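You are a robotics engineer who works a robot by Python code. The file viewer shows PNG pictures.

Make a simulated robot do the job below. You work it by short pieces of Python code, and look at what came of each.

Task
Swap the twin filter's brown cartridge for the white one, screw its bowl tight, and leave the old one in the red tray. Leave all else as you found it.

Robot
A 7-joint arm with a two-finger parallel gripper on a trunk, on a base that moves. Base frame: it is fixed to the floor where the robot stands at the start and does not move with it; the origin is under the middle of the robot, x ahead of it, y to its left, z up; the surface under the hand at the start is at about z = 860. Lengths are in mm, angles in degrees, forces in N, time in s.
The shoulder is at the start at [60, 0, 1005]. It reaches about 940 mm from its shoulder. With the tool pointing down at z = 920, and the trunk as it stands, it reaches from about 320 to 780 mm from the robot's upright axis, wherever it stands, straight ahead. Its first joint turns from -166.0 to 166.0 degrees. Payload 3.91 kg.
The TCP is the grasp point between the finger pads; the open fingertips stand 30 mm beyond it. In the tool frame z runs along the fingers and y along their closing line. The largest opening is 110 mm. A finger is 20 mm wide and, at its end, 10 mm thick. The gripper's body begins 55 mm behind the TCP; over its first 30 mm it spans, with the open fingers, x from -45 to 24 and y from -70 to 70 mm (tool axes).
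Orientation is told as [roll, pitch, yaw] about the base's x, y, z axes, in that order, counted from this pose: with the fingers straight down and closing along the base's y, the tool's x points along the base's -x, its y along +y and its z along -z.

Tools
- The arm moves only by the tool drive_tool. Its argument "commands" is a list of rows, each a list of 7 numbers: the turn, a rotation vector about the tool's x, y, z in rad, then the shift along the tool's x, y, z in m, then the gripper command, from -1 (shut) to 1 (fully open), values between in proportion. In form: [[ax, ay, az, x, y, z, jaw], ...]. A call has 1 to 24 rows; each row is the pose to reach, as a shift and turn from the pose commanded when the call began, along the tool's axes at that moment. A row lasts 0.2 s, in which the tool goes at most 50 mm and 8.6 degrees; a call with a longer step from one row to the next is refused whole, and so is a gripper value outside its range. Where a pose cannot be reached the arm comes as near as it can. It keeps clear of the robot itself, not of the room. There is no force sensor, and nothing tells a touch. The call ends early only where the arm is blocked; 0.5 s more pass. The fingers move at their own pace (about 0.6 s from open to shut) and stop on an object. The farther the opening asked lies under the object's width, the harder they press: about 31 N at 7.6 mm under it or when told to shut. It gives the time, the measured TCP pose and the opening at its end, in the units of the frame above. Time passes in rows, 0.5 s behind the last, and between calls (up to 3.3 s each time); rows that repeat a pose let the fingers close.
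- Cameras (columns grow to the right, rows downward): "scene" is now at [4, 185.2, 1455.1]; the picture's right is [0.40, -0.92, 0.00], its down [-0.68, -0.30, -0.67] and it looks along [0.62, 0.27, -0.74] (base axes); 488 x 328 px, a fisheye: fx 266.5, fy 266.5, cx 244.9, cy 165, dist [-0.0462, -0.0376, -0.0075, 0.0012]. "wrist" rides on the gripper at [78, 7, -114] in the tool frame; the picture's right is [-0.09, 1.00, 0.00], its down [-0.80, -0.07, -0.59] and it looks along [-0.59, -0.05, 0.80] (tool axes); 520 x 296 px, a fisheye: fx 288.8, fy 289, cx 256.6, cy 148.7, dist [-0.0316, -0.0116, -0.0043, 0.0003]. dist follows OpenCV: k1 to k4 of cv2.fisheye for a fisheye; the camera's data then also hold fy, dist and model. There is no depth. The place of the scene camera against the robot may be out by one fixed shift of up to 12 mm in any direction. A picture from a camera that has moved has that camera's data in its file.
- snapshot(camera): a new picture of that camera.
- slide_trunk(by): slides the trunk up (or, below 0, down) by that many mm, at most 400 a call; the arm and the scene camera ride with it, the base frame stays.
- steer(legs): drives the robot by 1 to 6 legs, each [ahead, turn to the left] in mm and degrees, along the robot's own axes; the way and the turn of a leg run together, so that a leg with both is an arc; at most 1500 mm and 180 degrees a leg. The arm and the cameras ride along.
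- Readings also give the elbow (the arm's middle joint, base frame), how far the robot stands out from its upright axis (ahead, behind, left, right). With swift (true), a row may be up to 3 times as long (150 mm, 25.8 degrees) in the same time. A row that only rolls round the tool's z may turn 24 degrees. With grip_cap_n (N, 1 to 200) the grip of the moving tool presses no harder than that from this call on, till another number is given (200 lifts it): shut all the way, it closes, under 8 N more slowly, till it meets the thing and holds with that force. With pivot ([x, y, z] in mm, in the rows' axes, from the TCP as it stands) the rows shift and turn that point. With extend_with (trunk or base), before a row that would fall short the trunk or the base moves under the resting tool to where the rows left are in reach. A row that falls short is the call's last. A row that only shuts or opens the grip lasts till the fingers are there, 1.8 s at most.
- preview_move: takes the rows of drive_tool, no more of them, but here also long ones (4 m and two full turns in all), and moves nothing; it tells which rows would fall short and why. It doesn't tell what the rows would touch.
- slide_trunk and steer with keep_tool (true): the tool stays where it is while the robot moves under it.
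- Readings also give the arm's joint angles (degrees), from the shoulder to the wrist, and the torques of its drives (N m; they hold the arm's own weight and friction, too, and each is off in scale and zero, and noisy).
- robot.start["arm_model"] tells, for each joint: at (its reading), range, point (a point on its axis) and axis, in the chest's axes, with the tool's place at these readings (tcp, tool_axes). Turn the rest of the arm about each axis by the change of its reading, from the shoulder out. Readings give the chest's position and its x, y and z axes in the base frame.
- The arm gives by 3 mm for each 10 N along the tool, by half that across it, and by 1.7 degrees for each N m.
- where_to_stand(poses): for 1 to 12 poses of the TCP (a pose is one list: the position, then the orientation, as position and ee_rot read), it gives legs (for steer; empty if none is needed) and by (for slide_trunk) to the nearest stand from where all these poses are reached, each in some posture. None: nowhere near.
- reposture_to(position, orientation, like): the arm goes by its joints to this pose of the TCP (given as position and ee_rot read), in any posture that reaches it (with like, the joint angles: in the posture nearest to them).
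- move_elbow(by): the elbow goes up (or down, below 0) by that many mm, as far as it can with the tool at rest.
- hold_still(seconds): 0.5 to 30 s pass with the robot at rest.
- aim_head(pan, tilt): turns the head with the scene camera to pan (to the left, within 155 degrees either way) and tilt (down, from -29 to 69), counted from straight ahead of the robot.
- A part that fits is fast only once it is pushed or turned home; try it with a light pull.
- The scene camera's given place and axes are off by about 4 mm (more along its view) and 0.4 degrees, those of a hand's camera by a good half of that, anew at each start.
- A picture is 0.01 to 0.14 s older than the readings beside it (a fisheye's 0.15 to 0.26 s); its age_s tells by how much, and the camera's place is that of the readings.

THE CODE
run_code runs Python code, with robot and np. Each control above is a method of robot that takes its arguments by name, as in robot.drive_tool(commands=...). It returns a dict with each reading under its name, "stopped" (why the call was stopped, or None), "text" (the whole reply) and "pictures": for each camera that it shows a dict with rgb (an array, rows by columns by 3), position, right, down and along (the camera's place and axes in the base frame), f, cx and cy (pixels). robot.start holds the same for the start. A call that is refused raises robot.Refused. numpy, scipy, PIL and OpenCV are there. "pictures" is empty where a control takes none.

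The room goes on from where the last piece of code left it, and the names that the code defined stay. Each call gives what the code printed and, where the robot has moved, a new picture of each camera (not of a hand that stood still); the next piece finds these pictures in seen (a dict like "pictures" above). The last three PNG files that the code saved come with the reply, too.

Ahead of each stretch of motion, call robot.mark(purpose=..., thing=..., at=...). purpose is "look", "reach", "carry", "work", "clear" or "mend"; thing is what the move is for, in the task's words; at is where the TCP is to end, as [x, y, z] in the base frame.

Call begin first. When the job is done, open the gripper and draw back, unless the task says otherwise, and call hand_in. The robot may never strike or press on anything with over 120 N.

Request:
begin()

```text
The code runs in /workdir/runs/start0.
clock: 0.0
position: [339.5, 234.1, 1135.7]
ee_rot: [0.0, 0.0, 0.0]
width: 110.3
joint angles: [-38.8, -3.4, 1.2, 107.0, 0.1, 76.4, 40.0]
joint torques: [-0.15, -8.54, 0.1, -7.71, 0.06, -0.07, 0.08]
elbow: [72.5, 9.4, 1389.0]
trunk travel left (down, up): [-450.0, 160.0]
robot x, y, heading: [3.2, 0.5, -0.1]
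stands out: [393.0, 250.0, 304.0, 258.0]
chest position: [0.7, -0.4, 1005.4]
chest axes: [[1.0, 0.0, 0.0], [0.0, 1.0, -0.0001], [0.0, 0.0001, 1.0]]
head pan, tilt: [23.5, 47.8]
at 0 s; pictures: scene, wrist
```

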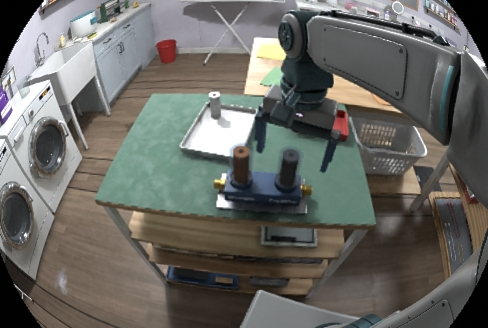

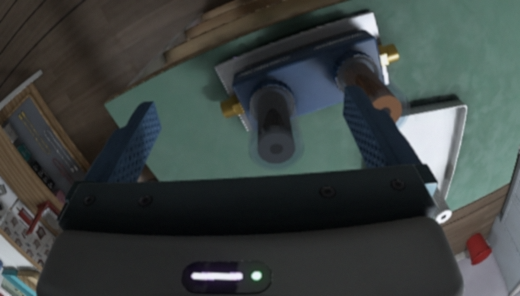

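```python
import numpy as np, cv2
from PIL import Image
st=robot.start
for k,v in st.items():
    if k not in('pictures',): print(k, v)
for k,p in st['pictures'].items():
    print(k,{a:b for a,b in p.items() if a!='rgb'})
def up(p,name,box=None,s=3):
    im=Image.fromarray(p['rgb'])
    if box: im=im.crop(box)
    im=im.resize((int(im.width*s),int(im.height*s)),Image.BICUBIC)
    im.save(name)
up(st['pictures']['scene'],'a.png',None,3)
up(st['pictures']['scene'],'b.png',(170,80,380,230),6)
up(st['pictures']['wrist'],'c.png',None,3)
```

```text
stopped None
text clock: 0.0
position: [339.5, 234.1, 1135.7]
ee_rot: [0.0, 0.0, 0.0]
width: 110.3
joint angles: [-38.8, -3.4, 1.2, 107.0, 0.1, 76.4, 40.0]
joint torques: [-0.15, -8.54, 0.1, -7.71, 0.06, -0.07, 0.08]
elbow: [72.5, 9.4, 1389.0]
trunk travel left (down, up): [-450.0, 160.0]
robot x, y, heading: [3.2, 0.5, -0.1]
stands out: [393.0, 250.0, 304.0, 258.0]
chest position: [0.7, -0.4, 1005.4]
chest axes: [[1.0, 0.0, 0.0], [0.0, 1.0, -0.0001], [0.0, 0.0001, 1.0]]
head pan, tilt: [23.5, 47.8]
clock 0.0
position [339.5, 234.1, 1135.7]
ee_rot [0.0, 0.0, 0.0]
width 110.3
joint angles [-38.8, -3.4, 1.2, 107.0, 0.1, 76.4, 40.0]
joint torques [-0.15, -8.54, 0.1, -7.71, 0.06, -0.07, 0.08]
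elbow [72.5, 9.4, 1389.0]
trunk travel left (down, up) [-450.0, 160.0]
robot x, y, heading [3.2, 0.5, -0.1]
stands out [393.0, 250.0, 304.0, 258.0]
chest position [0.7, -0.4, 1005.4]
chest axes [[1.0, 0.0, 0.0], [0.0, 1.0, -0.0001], [0.0, 0.0001, 1.0]]
head pan, tilt [23.5, 47.8]
arm_model {'at': [-38.79, -3.44, 1.19, 107.01, 0.07, 76.44, 39.96], 'range': [[-164.0, 164.0], [-84.0, 118.0], [-147.0, 147.0], [2.0, 147.0], [-164.0, 164.0], [-115.0, 115.0], [-172.0, 172.0]], 'point': [[60.0, -0.1, -159.9], [60.0, -0.1, 0.1], [54.7, -4.4, 113.9], [71.1, 9.8, 381.6], [161.3, 85.4, 392.1], [338.7, 234.0, 336.3], [338.7, 234.0, 266.3]], 'axis': [[0.0, 0.0001, -1.0], [-0.6265, 0.7795, 0.0001], [-0.0468, -0.0377, 0.9982], [-0.6425, 0.7663, -0.0012], [0.7451, 0.6244, -0.2345], [-0.6423, 0.7665, 0.0001], [0.0, 0.0, -1.0]], 'slides': [False, False, False, False, False, False, False], 'tcp': [338.7, 234.0, 131.3], 'tool_axes': [[-1.0, 0.0, 0.0], [0.0, 1.0, 0.0], [0.0, 0.0, -1.0]]}
scene {'position': array([   4. ,  185.2, 1455.1]), 'right': array([ 3.989e-01, -9.170e-01,  1.000e-04]), 'down': array([-0.6798, -0.2958, -0.6711]), 'along': array([ 0.6154,  0.2676, -0.7414]), 'f': 266.5, 'cx': 244.9, 'cy': 165.0, 'fy': 266.5, 'dist': array([-0.0462, -0.0376, -0.0075,  0.0012]), 'model': 'fisheye', 'age_s': 0.2}
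wrist {'position': array([ 260.2,  242.1, 1250.8]), 'right': array([ 0.0876,  0.9961, -0.0013]), 'down': array([ 0.8014, -0.0697,  0.594 ]), 'along': array([ 0.5916, -0.0531, -0.8044]), 'f': 288.8, 'cx': 256.6, 'cy': 148.7, 'fy': 289.0, 'dist': array([-0.0316, -0.0116, -0.0043,  0.0003]), 'model': 'fisheye', 'age_s': 0.204}
at 0 s; pictures: a.png, b.png, c.png
```

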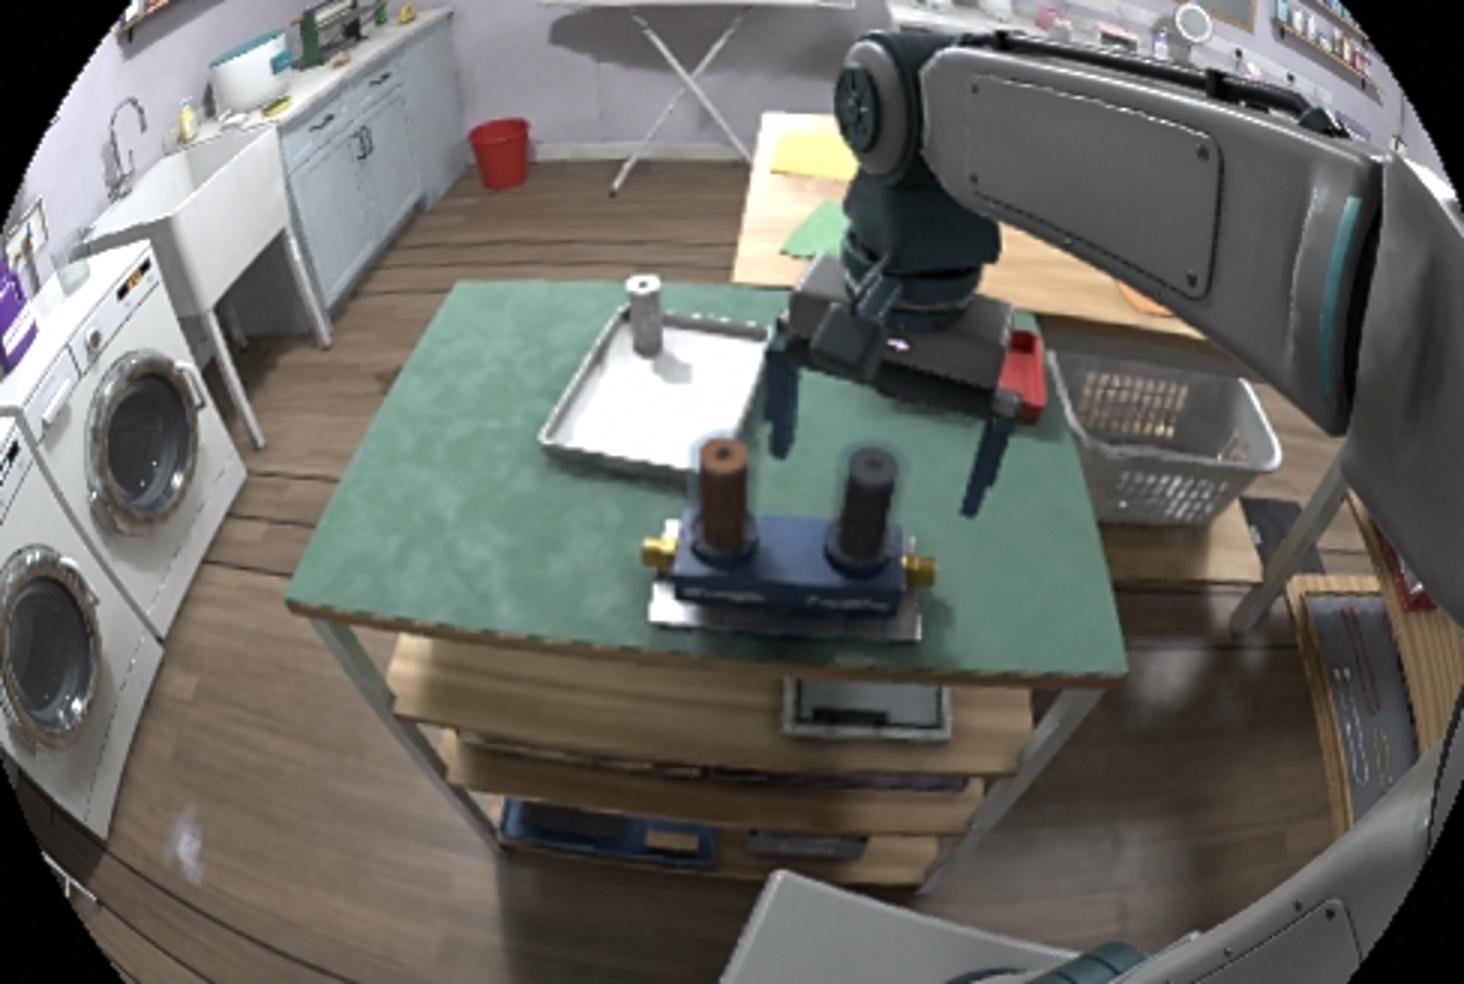

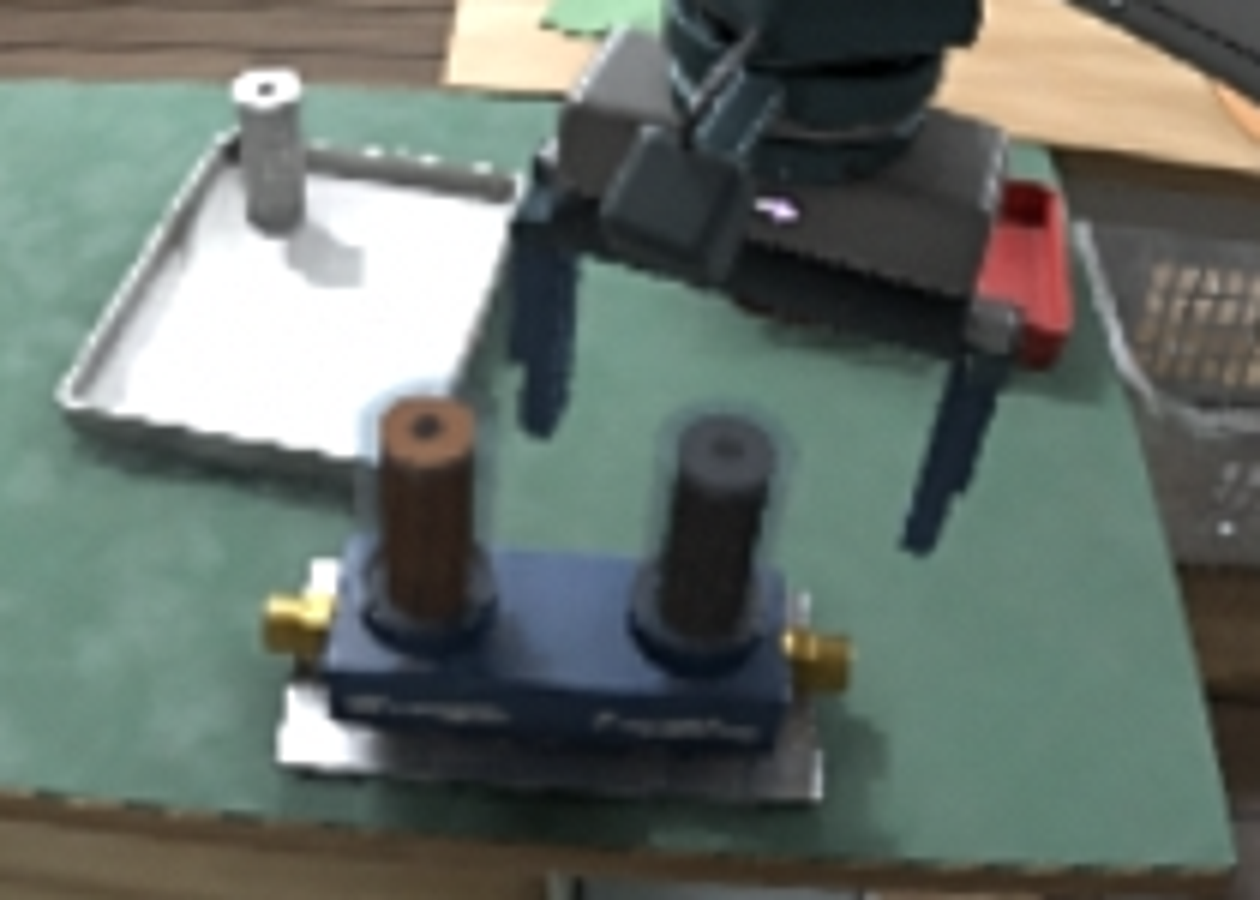

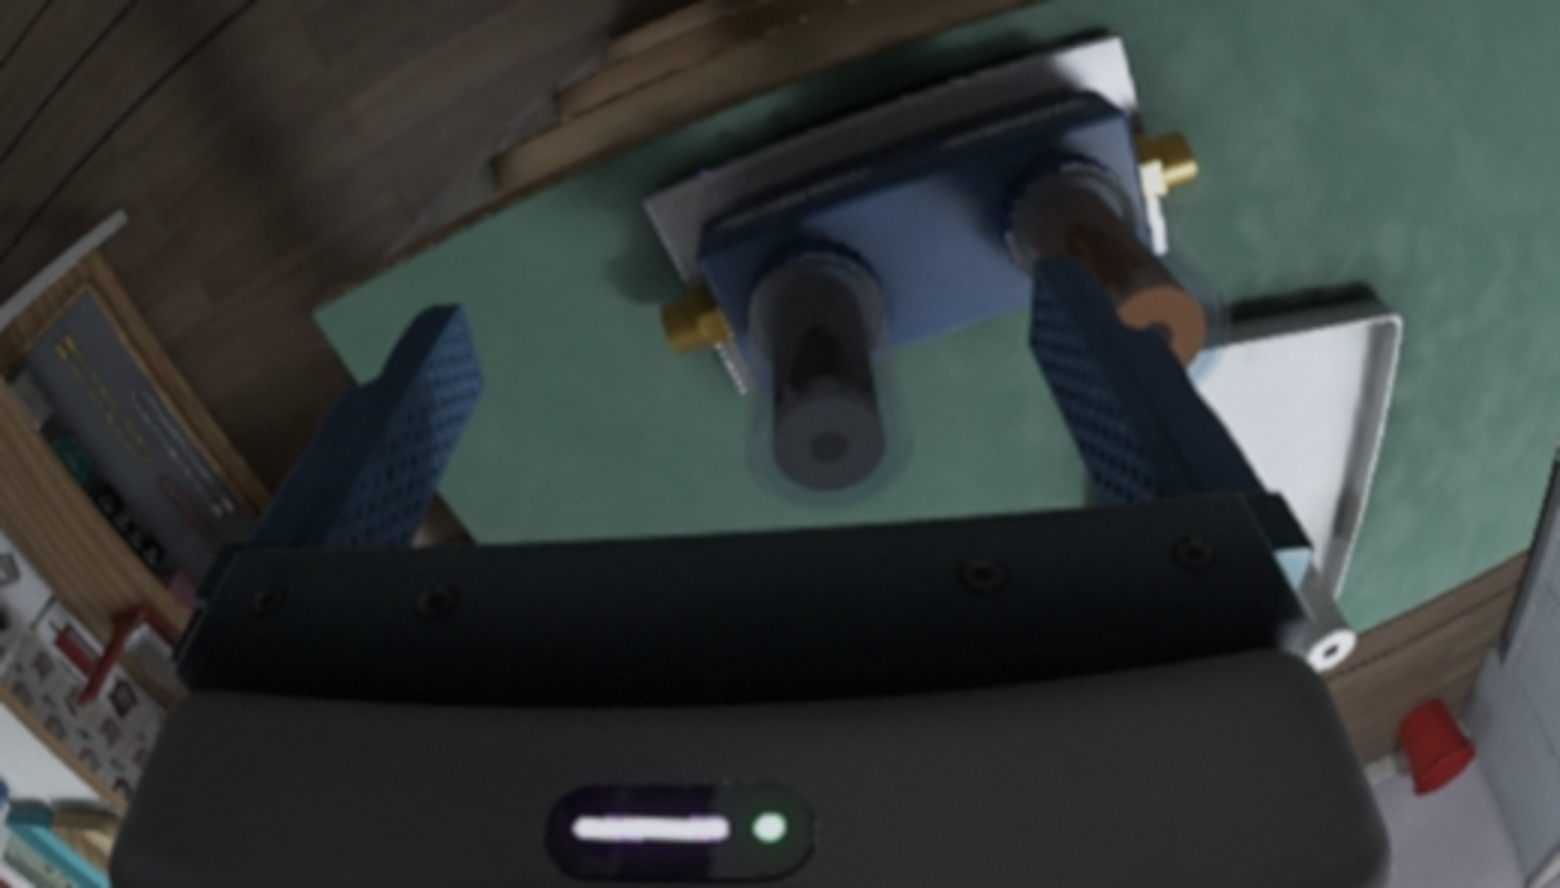

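```python
def ray(p,u,v):
    K=np.array([[p['f'],0,p['cx']],[0,p['fy'],p['cy']],[0,0,1.]])
    x=(u-p['cx'])/p['f']; y=(v-p['cy'])/p['fy']
    td=np.hypot(x,y); k=p['dist']; t=td
    for i in range(30):
        f=t*(1+k[0]*t**2+k[1]*t**4+k[2]*t**6+k[3]*t**8)-td
        df=1+3*k[0]*t**2+5*k[1]*t**4+7*k[2]*t**6+9*k[3]*t**8
        t-=f/df
    if td<1e-9: d=np.array([0,0,1.])
    else: d=np.array([np.sin(t)*x/td,np.sin(t)*y/td,np.cos(t)])
    R=np.array([p['right'],p['down'],p['along']]).T
    d=R@d
    return np.array(p['position'],float),d/np.linalg.norm(d)
def proj(p,X):
    X=np.atleast_2d(np.array(X,float))
    R=np.array([p['right'],p['down'],p['along']])
    c=(X-np.array(p['position']))@R.T
    r=np.hypot(c[:,0],c[:,1]); t=np.arctan2(r,c[:,2]); k=p['dist']
    td=t*(1+k[0]*t**2+k[1]*t**4+k[2]*t**6+k[3]*t**8)
    r=np.maximum(r,1e-9)
    return np.stack([p['cx']+p['f']*td*c[:,0]/r,p['cy']+p['fy']*td*c[:,1]/r],1)
def atz(p,u,v,z):
    o,d=ray(p,u,v); return o+d*(z-o[2])/d[2]
def tri(*obs):
    A=np.zeros((3,3));b=np.zeros(3);rs=[]
    for p,u,v in obs:
        o,d=ray(p,u,v);M=np.eye(3)-np.outer(d,d);A+=M;b+=M@o;rs.append((o,M))
    X=np.linalg.solve(A,b)
    return X.round(1),[round(float(np.linalg.norm(M@(X-o))),1) for o,M in rs]
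S0=st['pictures']['scene'];W0=st['pictures']['wrist']
def px(x,y,s,box=(0,0)): return ((x+.5)/s-.5+box[0],(y+.5)/s-.5+box[1])
sb=lambda x,y:px(x,y,6,(170,80))
wc=lambda x,y:px(x,y,3)
print('black top',tri((S0,*sb(727,447)),(W0,*wc(828,446))))
print('brown top',tri((S0,*sb(427,428)),(W0,*wc(1158,333))))
print('white top',tri((S0,*sb(266,88)),(W0,*wc(1331,650))))
print('plate FL',tri((S0,*sb(279,764)),(W0,*wc(1118,38))))
print('plate FR',tri((S0,*sb(820,797)),(W0,*wc(645,203))))
print('table FR',tri((S0,*px(1127,671,3)),(W0,*wc(314,314))))
print('tray FL',tri((S0,*sb(60,400)),(W0,*wc(1399,317))))
print('blue FL',tri((S0,*sb(327,668)),(W0,*wc(1128,112))))
print('blue FR',tri((S0,*sb(783,703)),(W0,*wc(700,258))))
for n,(x,y) in dict(TFL=(287,600),TFR=(1127,671),TBL=(458,281),TBR=(1033,313)).items(): print(n,atz(S0,*px(x,y,3),860))
for n,(x,y) in dict(trayFL=(60,400),trayBL=(228,130),trayBR=(524,180),redFR=(1065,335),redBR=(1055,188),whitebase=(276,215)).items(): print(n,atz(S0,*sb(x,y),880),atz(S0,*sb(x,y),862))
up(S0,'a.png',(205,135,325,220),12)
up(W0,'b.png',(205,0,420,180),7)
```

```text
black top (array([ 392.1,  247.7, 1069.4]), [3.3, 3.3])
brown top (array([ 397.2,  362.3, 1020.8]), [5.6, 5.6])
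white top (array([768.8, 651. , 889.2]), [0.6, 0.6])
plate FL (array([325.4, 403. , 863.8]), [5.5, 5.5])
plate FR (array([381.8, 179.3, 900.1]), [3.2, 3.2])
table FR (array([419.3,  -9.9, 890.6]), [0.1, 0.1])
tray FL (array([490.3, 632.4, 851.1]), [5.2, 5.2])
blue FL (array([349.7, 388.4, 913.4]), [5.0, 5.0])
blue FR (array([392.5, 205.5, 940.4]), [3.8, 3.8])
TFL [183.21931946 763.67206628 860.        ]
TFR [441.95186845 -20.57139921 860.        ]
TBL [726.95187865 946.64014013 860.        ]
TBR [980.84980176 156.20784372 860.        ]
trayFL [472.19806438 616.28802311 880.        ] [486.85215091 629.780606   862.        ]
trayBL [728.32075002 657.3288403  880.        ] [750.99119604 672.1059558  862.        ]
trayBR [750.05981107 461.64534566 880.        ] [773.41066587 470.29778215 862.        ]
redFR [750.44392124 122.22539019 880.        ] [773.80679827 120.25435389 862.        ]
redBR [900.1318242 145.9230012 880.       ] [928.17976861 144.69367416 862.        ]
whitebase [658.89500191 584.36388355 880.        ] [679.39249805 596.85727583 862.        ]
at 0 s; pictures: a.png, b.png
```

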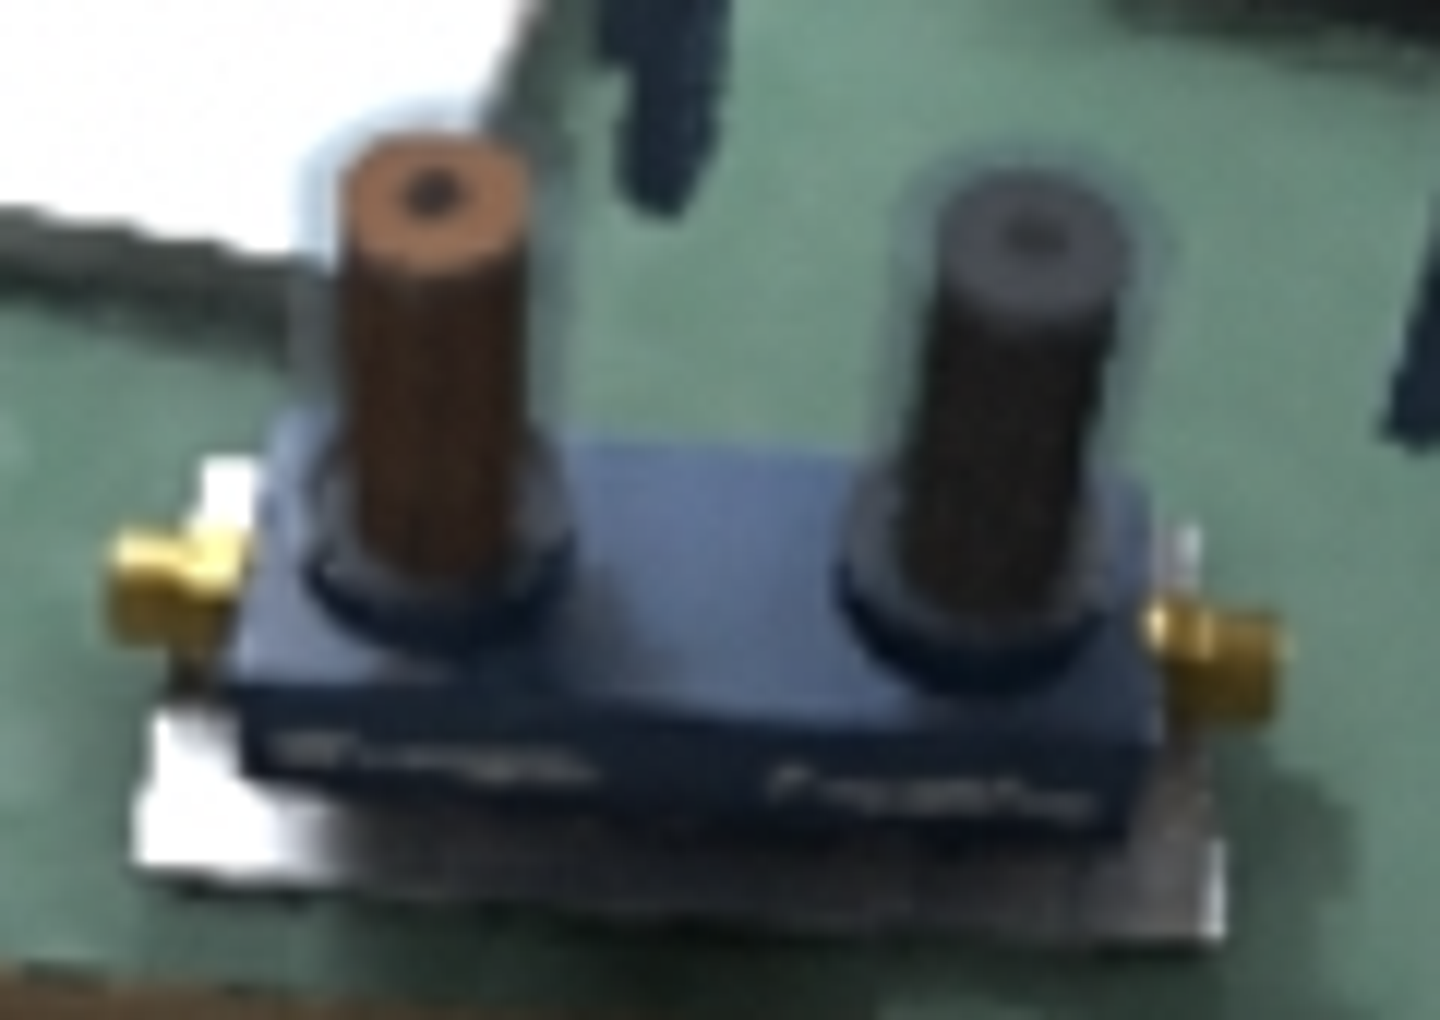

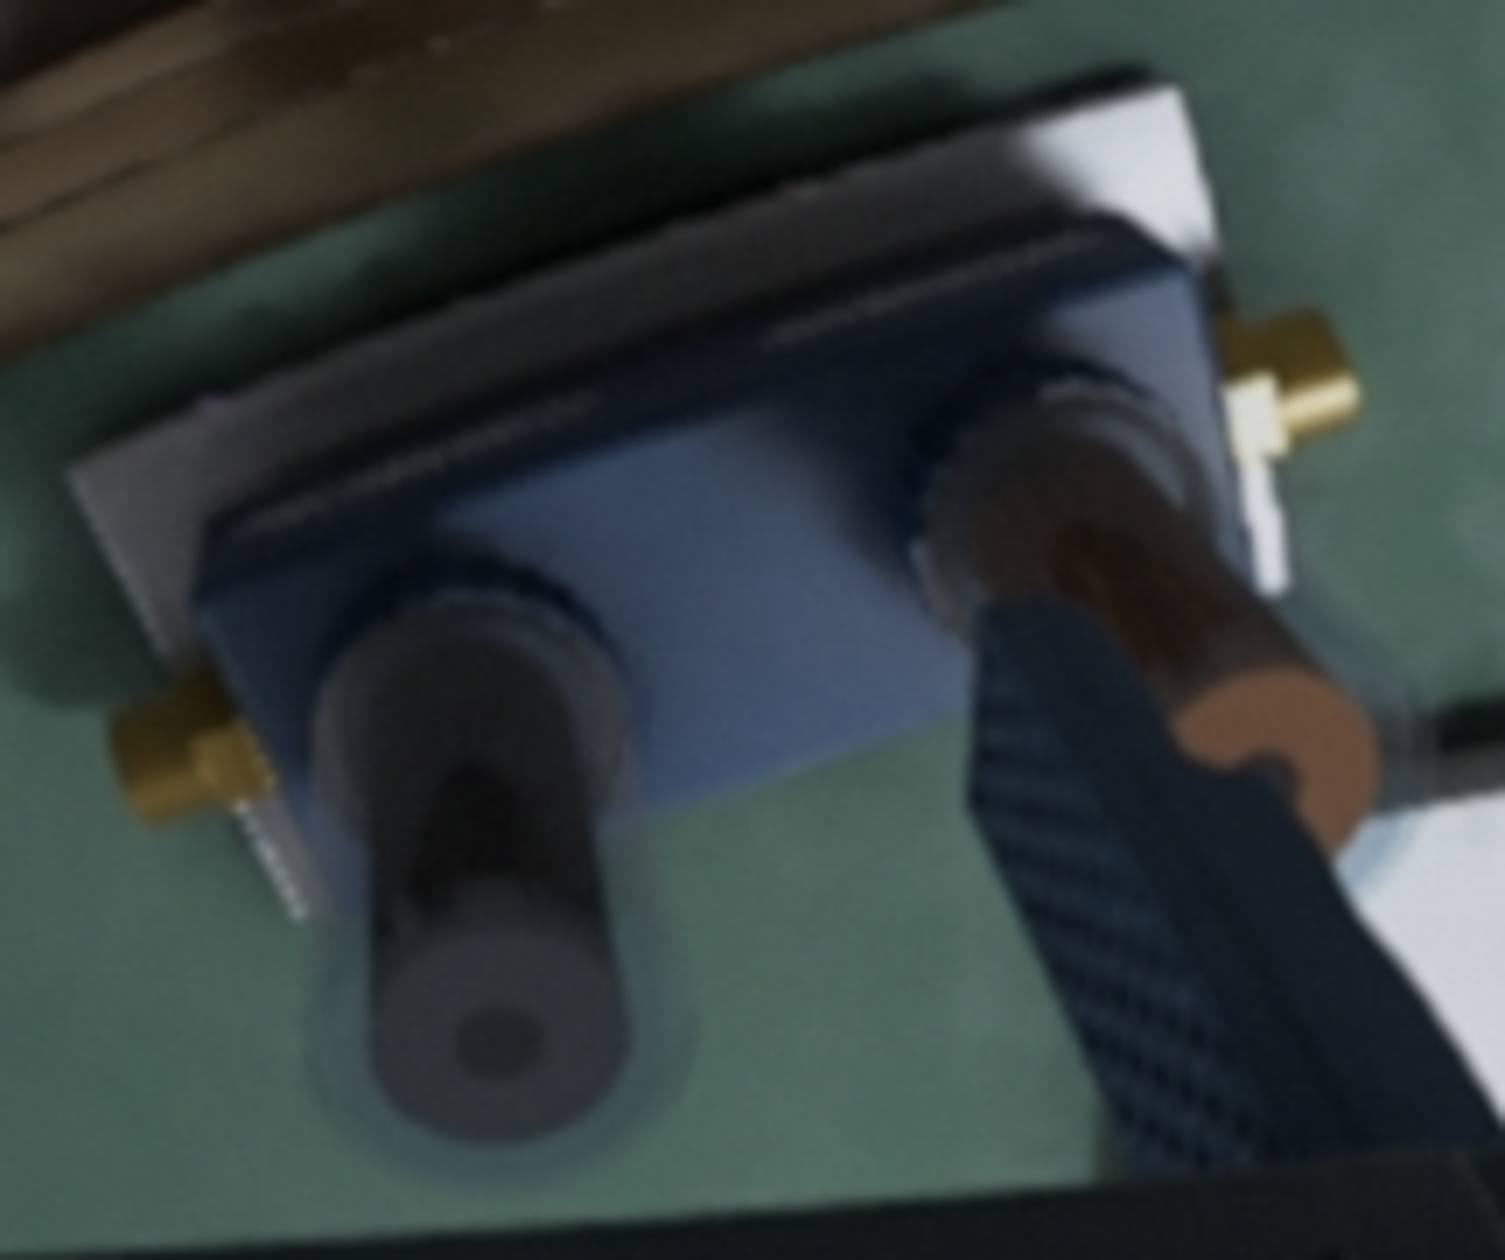

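```python
from scipy.optimize import least_squares
from scipy.spatial.transform import Rotation as Rot
print(proj(S0,[[339.5,234.1+60,1105.7],[339.5,234.1-60,1105.7]]), sb(540,433),sb(917,548))
print(proj(W0,[[329.5,234.1+55,1105.7],[349.5,234.1+55,1105.7],[329.5,234.1-55,1105.7],[349.5,234.1-55,1105.7]])*3)
def adj(p,dt,dr):
    q=dict(p);R=Rot.from_rotvec(np.radians(dr)).as_matrix()
    q['position']=np.array(p['position'])+dt
    for k in('right','down','along'): q[k]=R@np.array(p[k])
    return q
sa=lambda x,y:px(x,y,12,(205,135))
wb=lambda x,y:px(x,y,7,(205,0))
obs=dict(black=(sa(1035,235),wb(499,1043),0),brown=(sa(433,192),wb(1262,782),0),
 pFL=(sa(135,862),wb(1180,87),1),pFR=(sa(1222,935),wb(68,470),1),bFL=(sa(232,680),wb(1200,270),2),bFR=(sa(1160,745),wb(194,600),2),
 tFR=(px(1127,671,3),wc(314,314),3),white=(sb(266,88),wc(1331,650),4),trFL=(sb(60,400),wc(1399,317),5),pBR=(sa(1200,525),wb(300,918),1))
names=list(obs)
def res(x):
    S=adj(S0,x[:3],x[3:6]);W=adj(W0,x[6:9],x[9:12]);zs=x[12:18];r=[]
    for i,n in enumerate(names):
        X=[x[18+2*i],x[19+2*i],zs[obs[n][2]]]
        r+=list((proj(S,X)[0]-obs[n][0])/0.5)+list((proj(W,X)[0]-obs[n][1])/0.5)
    r+=list((proj(S,[339.5,294.1,1105.7])[0]-sb(540,430))/1.)+list((proj(S,[339.5,174.1,1105.7])[0]-sb(917,545))/1.)
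    r+=list(x[:3]/8)+list(x[3:6]/.3)+list(x[6:9]/1.5)+list(x[9:12]/.2)+[(zs[3]-860)/4]
    return np.array(r)
x0=np.r_[np.zeros(12),[1030,880,920,860,950,880],np.tile([400,300],len(names))]
s=least_squares(res,x0);x=s.x
print(x[:12].round(2),x[12:18].round(1));print({n:x[18+2*i:20+2*i].round(1) for i,n in enumerate(names)});print(s.fun.round(1))
print(np.sqrt(np.diag(np.linalg.inv(s.jac.T@s.jac))).round(1))
```

```text
[[263.13136832 151.13728308]
 [324.94345288 170.38877127]] (259.5833333333333, 151.75) (322.41666666666663, 170.91666666666669)
[[1049.83332047  266.96768429]
 [1042.60916236  356.97142828]
 [ 481.13648455  311.82396634]
 [ 505.25538788  396.61359357]]
[ 3.75 -3.32 -1.69 -0.04  0.23 -0.47  1.63  1.91  1.51  0.15 -0.2   0.25] [1029.7  873.1  912.5  862.8  955.2  881.5]
{'black': array([428.2, 249.1]), 'brown': array([393.3, 355.5]), 'pFL': array([325.1, 398.8]), 'pFR': array([396.2, 174.3]), 'bFL': array([353.2, 387.7]), 'bFR': array([410.3, 200.7]), 'tFR': array([436.6, -26.3]), 'white': array([681.1, 584.5]), 'trFL': array([472.1, 604. ]), 'pBR': array([506.6, 209.7])}
[ 0.   0.1  0.   0.   0.9  1.   0.5  0.2  0.6 -0.2  0.3 -0.2 -0.   0.6
  0.1  0.3 -0.6 -0.9 -0.4 -0.2 -0.7  0.6 -0.2  0.4  0.3  0.5  0.3  0.2
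  0.2 -0.6 -0.  -0.4  0.1  0.5  0.2  0.2 -0.1  0.  -0.1  0.  -0.2 -1.1
 -0.6 -1.3  0.5 -0.4 -0.2 -0.1  0.8 -1.6  1.1  1.3  1.   0.8 -1.   1.2
  0.7]
[ 3.4  2.5  3.4  0.2  0.2  0.2  1.3  1.2  1.3  0.2  0.2  0.2  4.8  5.4
  5.2  3.6 10.7  8.6  4.3  1.3  3.6  2.8  2.2  2.8  2.9  1.7  2.5  2.8
  3.2  1.5  2.8  3.1 15.1 11.6  5.8  8.2  4.4  1.6]
at 0 s; pictures: none, as the robot has not moved
```

```python
S0c=adj(S0,x[:3],x[3:6]); cal_s=x[:6].copy()
for z in (200,250,300,350,400,450): print(z,atz(S0c,*px(778,873,3),z).round(0),atz(S0c,*px(1080,958,3),z).round(0),atz(S0c,*px(722,982,3),z).round(0))
for n,(a,b) in dict(redFR=(1065,335),redBR=(1055,188),redFL=(765,312),redFRb=(1050,365)).items(): print(n,atz(S0c,*sb(a,b),890).round(0),atz(S0c,*sb(a,b),862).round(0))
for n,(a,b) in dict(TFL=(287,600),TFR=(1127,671),TBL=(458,281),TBR=(1033,313)).items(): print(n,atz(S0c,*px(a,b,3),861).round(0))
for n,(a,b) in dict(legL=(505,848),legR=(920,893),sh1L=(388,715),sh1R=(1028,775),sh3L=(500,858),sh3R=(925,888)).items(): print(n,[atz(S0c,*px(a,b,3),z).round(0) for z in (0,200,400,600)])
P=[[393,355,1010,0,0,0],[393,355,1160,0,0,0],[681,585,935,0,0,30],[681,585,1050,0,0,30],[815,195,935,0,0,10],[815,195,1050,0,0,10]]
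r=robot.where_to_stand(poses=P);print(r)
up(S0,'a.png',(270,90,380,160),12)
up(S0,'b.png',(100,190,400,328),5)
```

```text
200 [332. 248. 200.] [ 331. -289.  200.] [125. 255. 200.]
250 [320. 246. 250.] [ 318. -270.  250.] [121. 253. 250.]
300 [307. 243. 300.] [ 305. -252.  300.] [116. 250. 300.]
350 [294. 240. 350.] [ 292. -233.  350.] [111. 247. 350.]
400 [281. 238. 400.] [ 280. -214.  400.] [107. 244. 400.]
450 [268. 235. 450.] [ 267. -195.  450.] [102. 241. 450.]
redFR [733. 114. 890.] [769. 111. 862.]
redBR [878. 136. 890.] [921. 134. 862.]
redFL [675. 280. 890.] [709. 285. 862.]
redFRb [702. 120. 890.] [737. 117. 862.]
TFL [188. 755. 861.]
TFR [439. -26. 861.]
TBL [727. 929. 861.]
TBR [971. 145. 861.]
legL [array([207., 746.,   0.]), array([180., 668., 200.]), array([153., 590., 400.]), array([125., 513., 600.])]
legR [array([435.,  -5.,   0.]), array([376.,  21., 200.]), array([318.,  47., 400.]), array([259.,  72., 600.])]
sh1L [array([ 336., 1133.,    0.]), array([ 291., 1002.,  200.]), array([246., 871., 400.]), array([200., 741., 600.])]
sh1R [array([ 742., -145.,   -0.]), array([ 641., -100.,  200.]), array([540., -55., 400.]), array([439., -10., 600.])]
sh3L [array([184., 744.,   0.]), array([160., 667., 200.]), array([135., 589., 400.]), array([111., 512., 600.])]
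sh3R [array([448., -11.,   0.]), array([387.,  16., 200.]), array([327.,  42., 400.]), array([266.,  69., 600.])]
{'stopped': None, 'text': 'legs: None\nby: None', 'legs': None, 'by': None, 'pictures': {}}
at 0 s; pictures: scene, wrist, a.png, b.png
```

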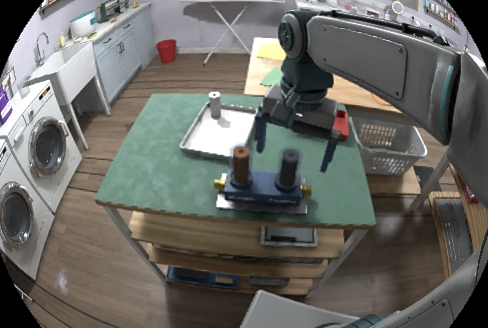

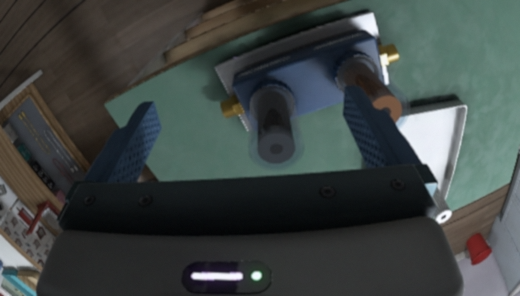

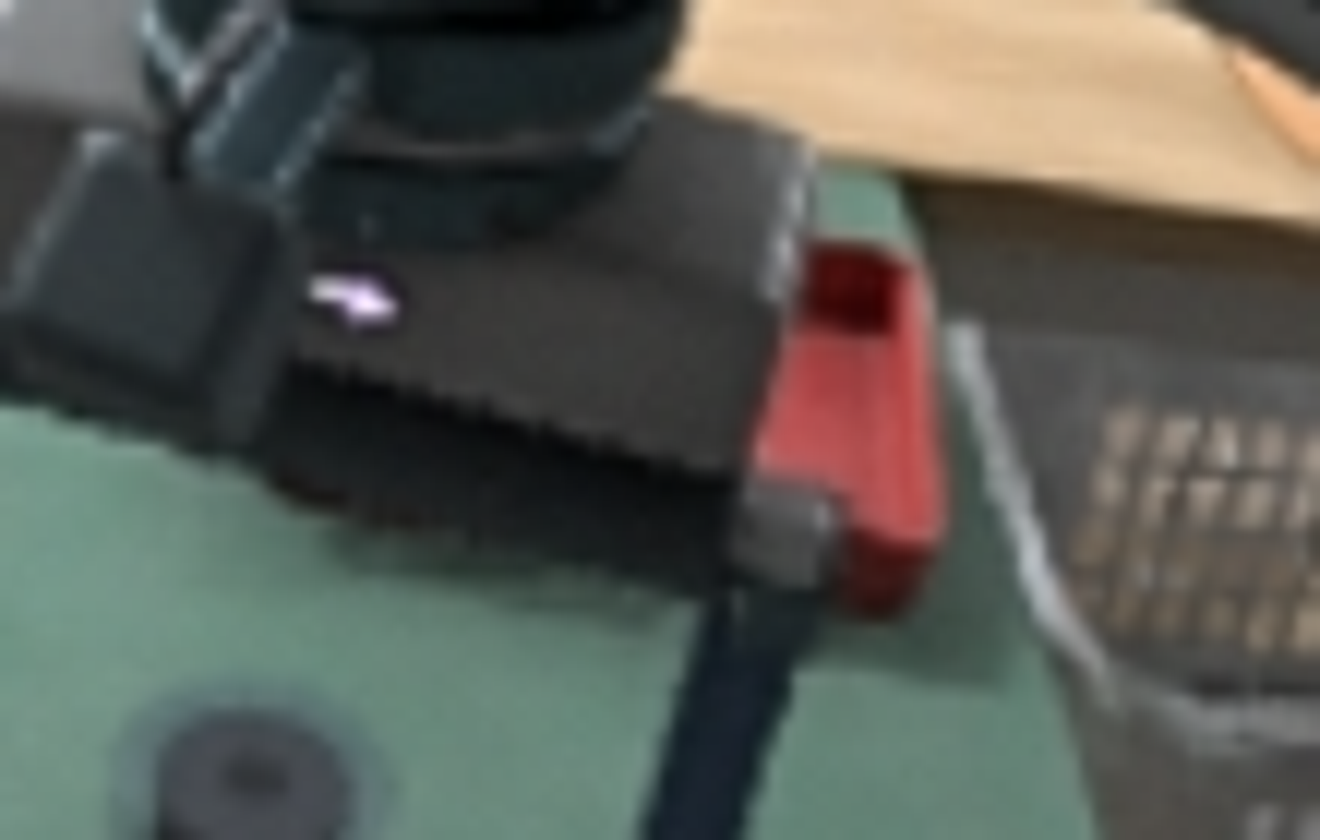

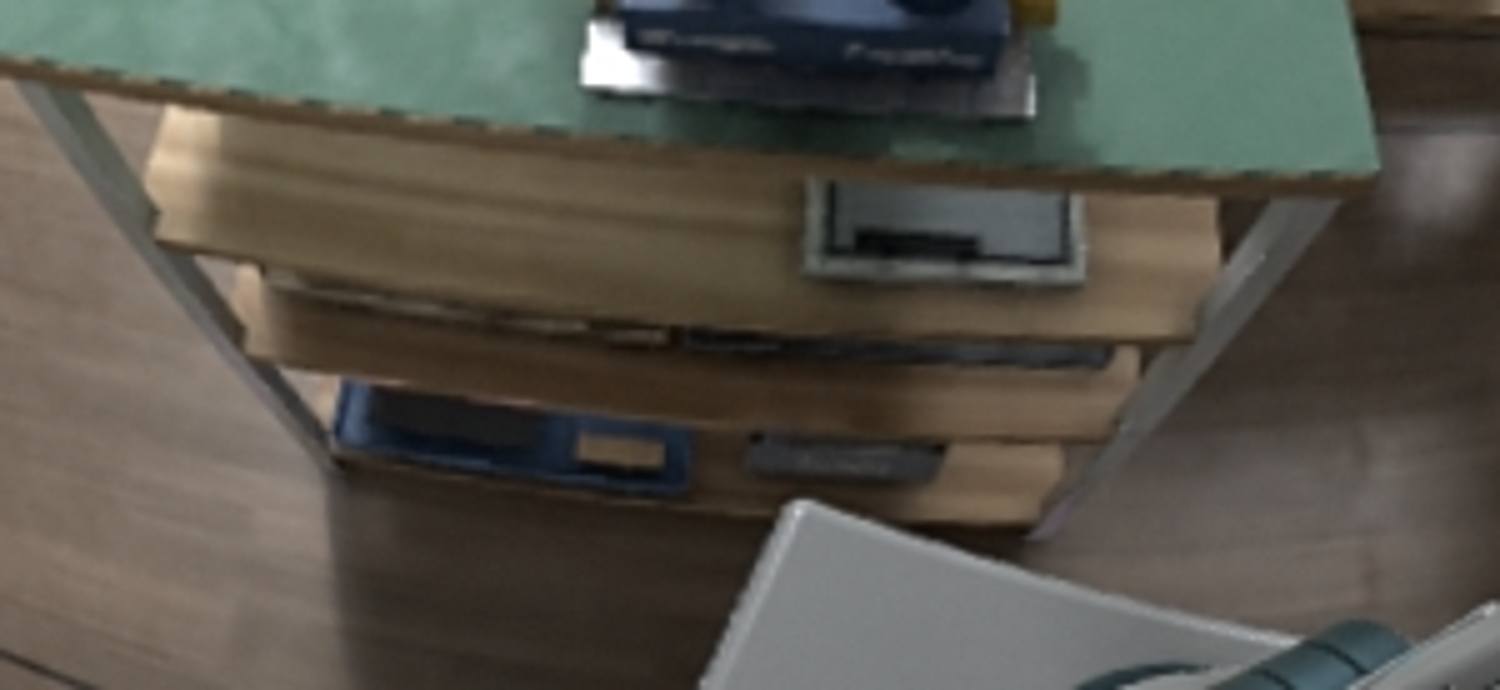

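```python
R0=np.diag([-1.,1,-1])
def RR(rpy): return Rot.from_euler('xyz',rpy,degrees=True).as_matrix()@R0
def rpy_of(R): return Rot.from_matrix(R@R0.T).as_euler('xyz',degrees=True)
def RL(yaw,lean=0): return RR([0,-lean,yaw])   # lean>0: fingers point outward along the yaw heading
cmd={'p':np.array(st['position'],float),'R':RR(st['ee_rot']),'g':1.0}
log=[]
def jaw(w): return float(np.clip(w/55.-1,-1,1))
def mkrows(poses):
    rows=[];prev=np.zeros(3)
    for p,R,g in poses:
        rv=Rot.from_matrix(cmd['R'].T@R).as_rotvec()
        n=np.linalg.norm(rv)
        if n>1e-6:
            c=[rv+k*2*np.pi*rv/n for k in(-1,0,1)]
            rv=min(c,key=lambda a:np.linalg.norm(a-prev))
        prev=rv
        rows.append([*map(float,rv),*map(float,cmd['R'].T@(np.array(p)-cmd['p'])/1000),float(g)])
    return rows
def show(r):
    print('t',r['clock'],'pos',r['position'],'rot',r['ee_rot'],'w',r['width'],'stopped',r['stopped'])
    print('  err',(np.array(r['position'])-cmd['p']).round(1),'rerr',np.degrees(Rot.from_matrix(RR(r['ee_rot'])@cmd['R'].T).as_rotvec()).round(1),'q',r['joint angles'],'tau',r['joint torques'],'elbow',r['elbow'])
def go(poses,**kw):
    r=robot.drive_tool(commands=mkrows(poses),**kw)
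    cmd['p'],cmd['R'],cmd['g']=np.array(poses[-1][0],float),poses[-1][1],poses[-1][2]
    log.append((r,dict(cmd)));show(r)
    if r['stopped']: print(r['text'])
    return r
def ease(n,a=0.25):
    t=np.linspace(0,1,1001);v=np.minimum(1,np.minimum(t,1-t)/a);s=np.cumsum(v);s=(s-s[0])/(s[-1]-s[0])
    return np.interp(np.arange(1,n+1)/n,t,s)
def line(p1,R1,g=None,n=None,p0=None,Ra=None,g0=None,vmax=42,wmax=8.0):
    p0=cmd['p'] if p0 is None else np.array(p0,float);Ra=cmd['R'] if Ra is None else Ra
    g0=cmd['g'] if g0 is None else g0; g=g0 if g is None else g
    p1=np.array(p1,float);rv=Rot.from_matrix(Ra.T@R1).as_rotvec()
    if n is None: n=max(2,int(np.ceil(max(np.linalg.norm(p1-p0)/vmax,np.degrees(np.linalg.norm(rv))/wmax)/0.75)))
    return [(p0+(p1-p0)*s,Ra@Rot.from_rotvec(rv*s).as_matrix(),g0+(g-g0)*s) for s in ease(n)]
print(RL(0,45)[:,2])
robot.mark(purpose='reach',thing='bowl of the brown cartridge',at=[393,355,1012])
r1=go(line([388,345,1120],RL(-48)))
print(r1['text']); print(list(r1['pictures']))
```

```text
[ 0.70710678  0.         -0.70710678]
t 2.1 pos [388.8, 346.2, 1120.6] rot [-0.2, 0.0, -47.8] w 110.3 stopped None
  err [0.8 1.2 0.6] rerr [-0.1  0.1  0.2] q [-44.0, 13.8, 3.0, 88.8, -0.6, 77.7, 94.9] tau [-0.59, -14.95, 0.63, -7.62, 0.05, -0.13, 0.04] elbow [149.1, 88.8, 1366.3]
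clock: 2.1
position: [388.8, 346.2, 1120.6]
ee_rot: [-0.2, 0.0, -47.8]
width: 110.3
joint angles: [-44.0, 13.8, 3.0, 88.8, -0.6, 77.7, 94.9]
joint torques: [-0.59, -14.95, 0.63, -7.62, 0.05, -0.13, 0.04]
elbow: [149.1, 88.8, 1366.3]
joints allow a turn about the tool's z of: [80.0, -320.0]
trunk travel left (down, up): [-450.0, 160.0]
robot x, y, heading: [3.2, 0.5, -0.1]
stands out: [448.0, 250.0, 434.0, 258.0]
chest position: [0.6, -0.3, 1005.4]
chest axes: [[1.0, 0.0, 0.0001], [0.0, 1.0, -0.0002], [-0.0001, 0.0002, 1.0]]
head pan, tilt: [23.5, 47.8]
[]
at 2 s; pictures: scene, wrist
```

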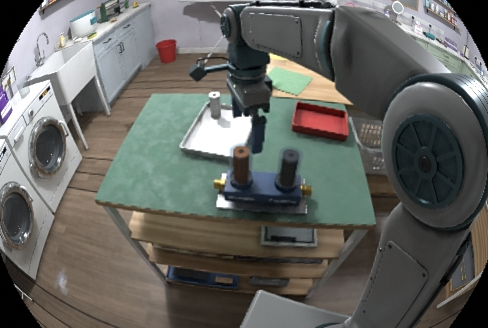

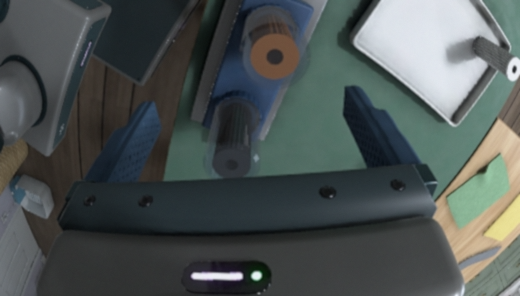

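```python
S1,W1=seen['scene'],seen['wrist']
print({a:b for a,b in W1.items() if a!='rgb'})
up(W1,'a.png',(180,0,340,185),7)
up(W1,'b.png',(340,0,520,140),8)
up(S1,'c.png',(170,80,370,170),7)
```

```text
{'position': array([ 340.7,  407.7, 1234.6]), 'right': array([ 0.7987,  0.6018, -0.0039]), 'down': array([ 0.4858, -0.6408,  0.5945]), 'along': array([ 0.3553, -0.4767, -0.8041]), 'f': 288.8, 'cx': 256.6, 'cy': 148.7, 'fy': 289.0, 'dist': array([-0.0316, -0.0116, -0.0043,  0.0003]), 'model': 'fisheye', 'age_s': 0.215}
at 2 s; pictures: a.png, b.png, c.png
```

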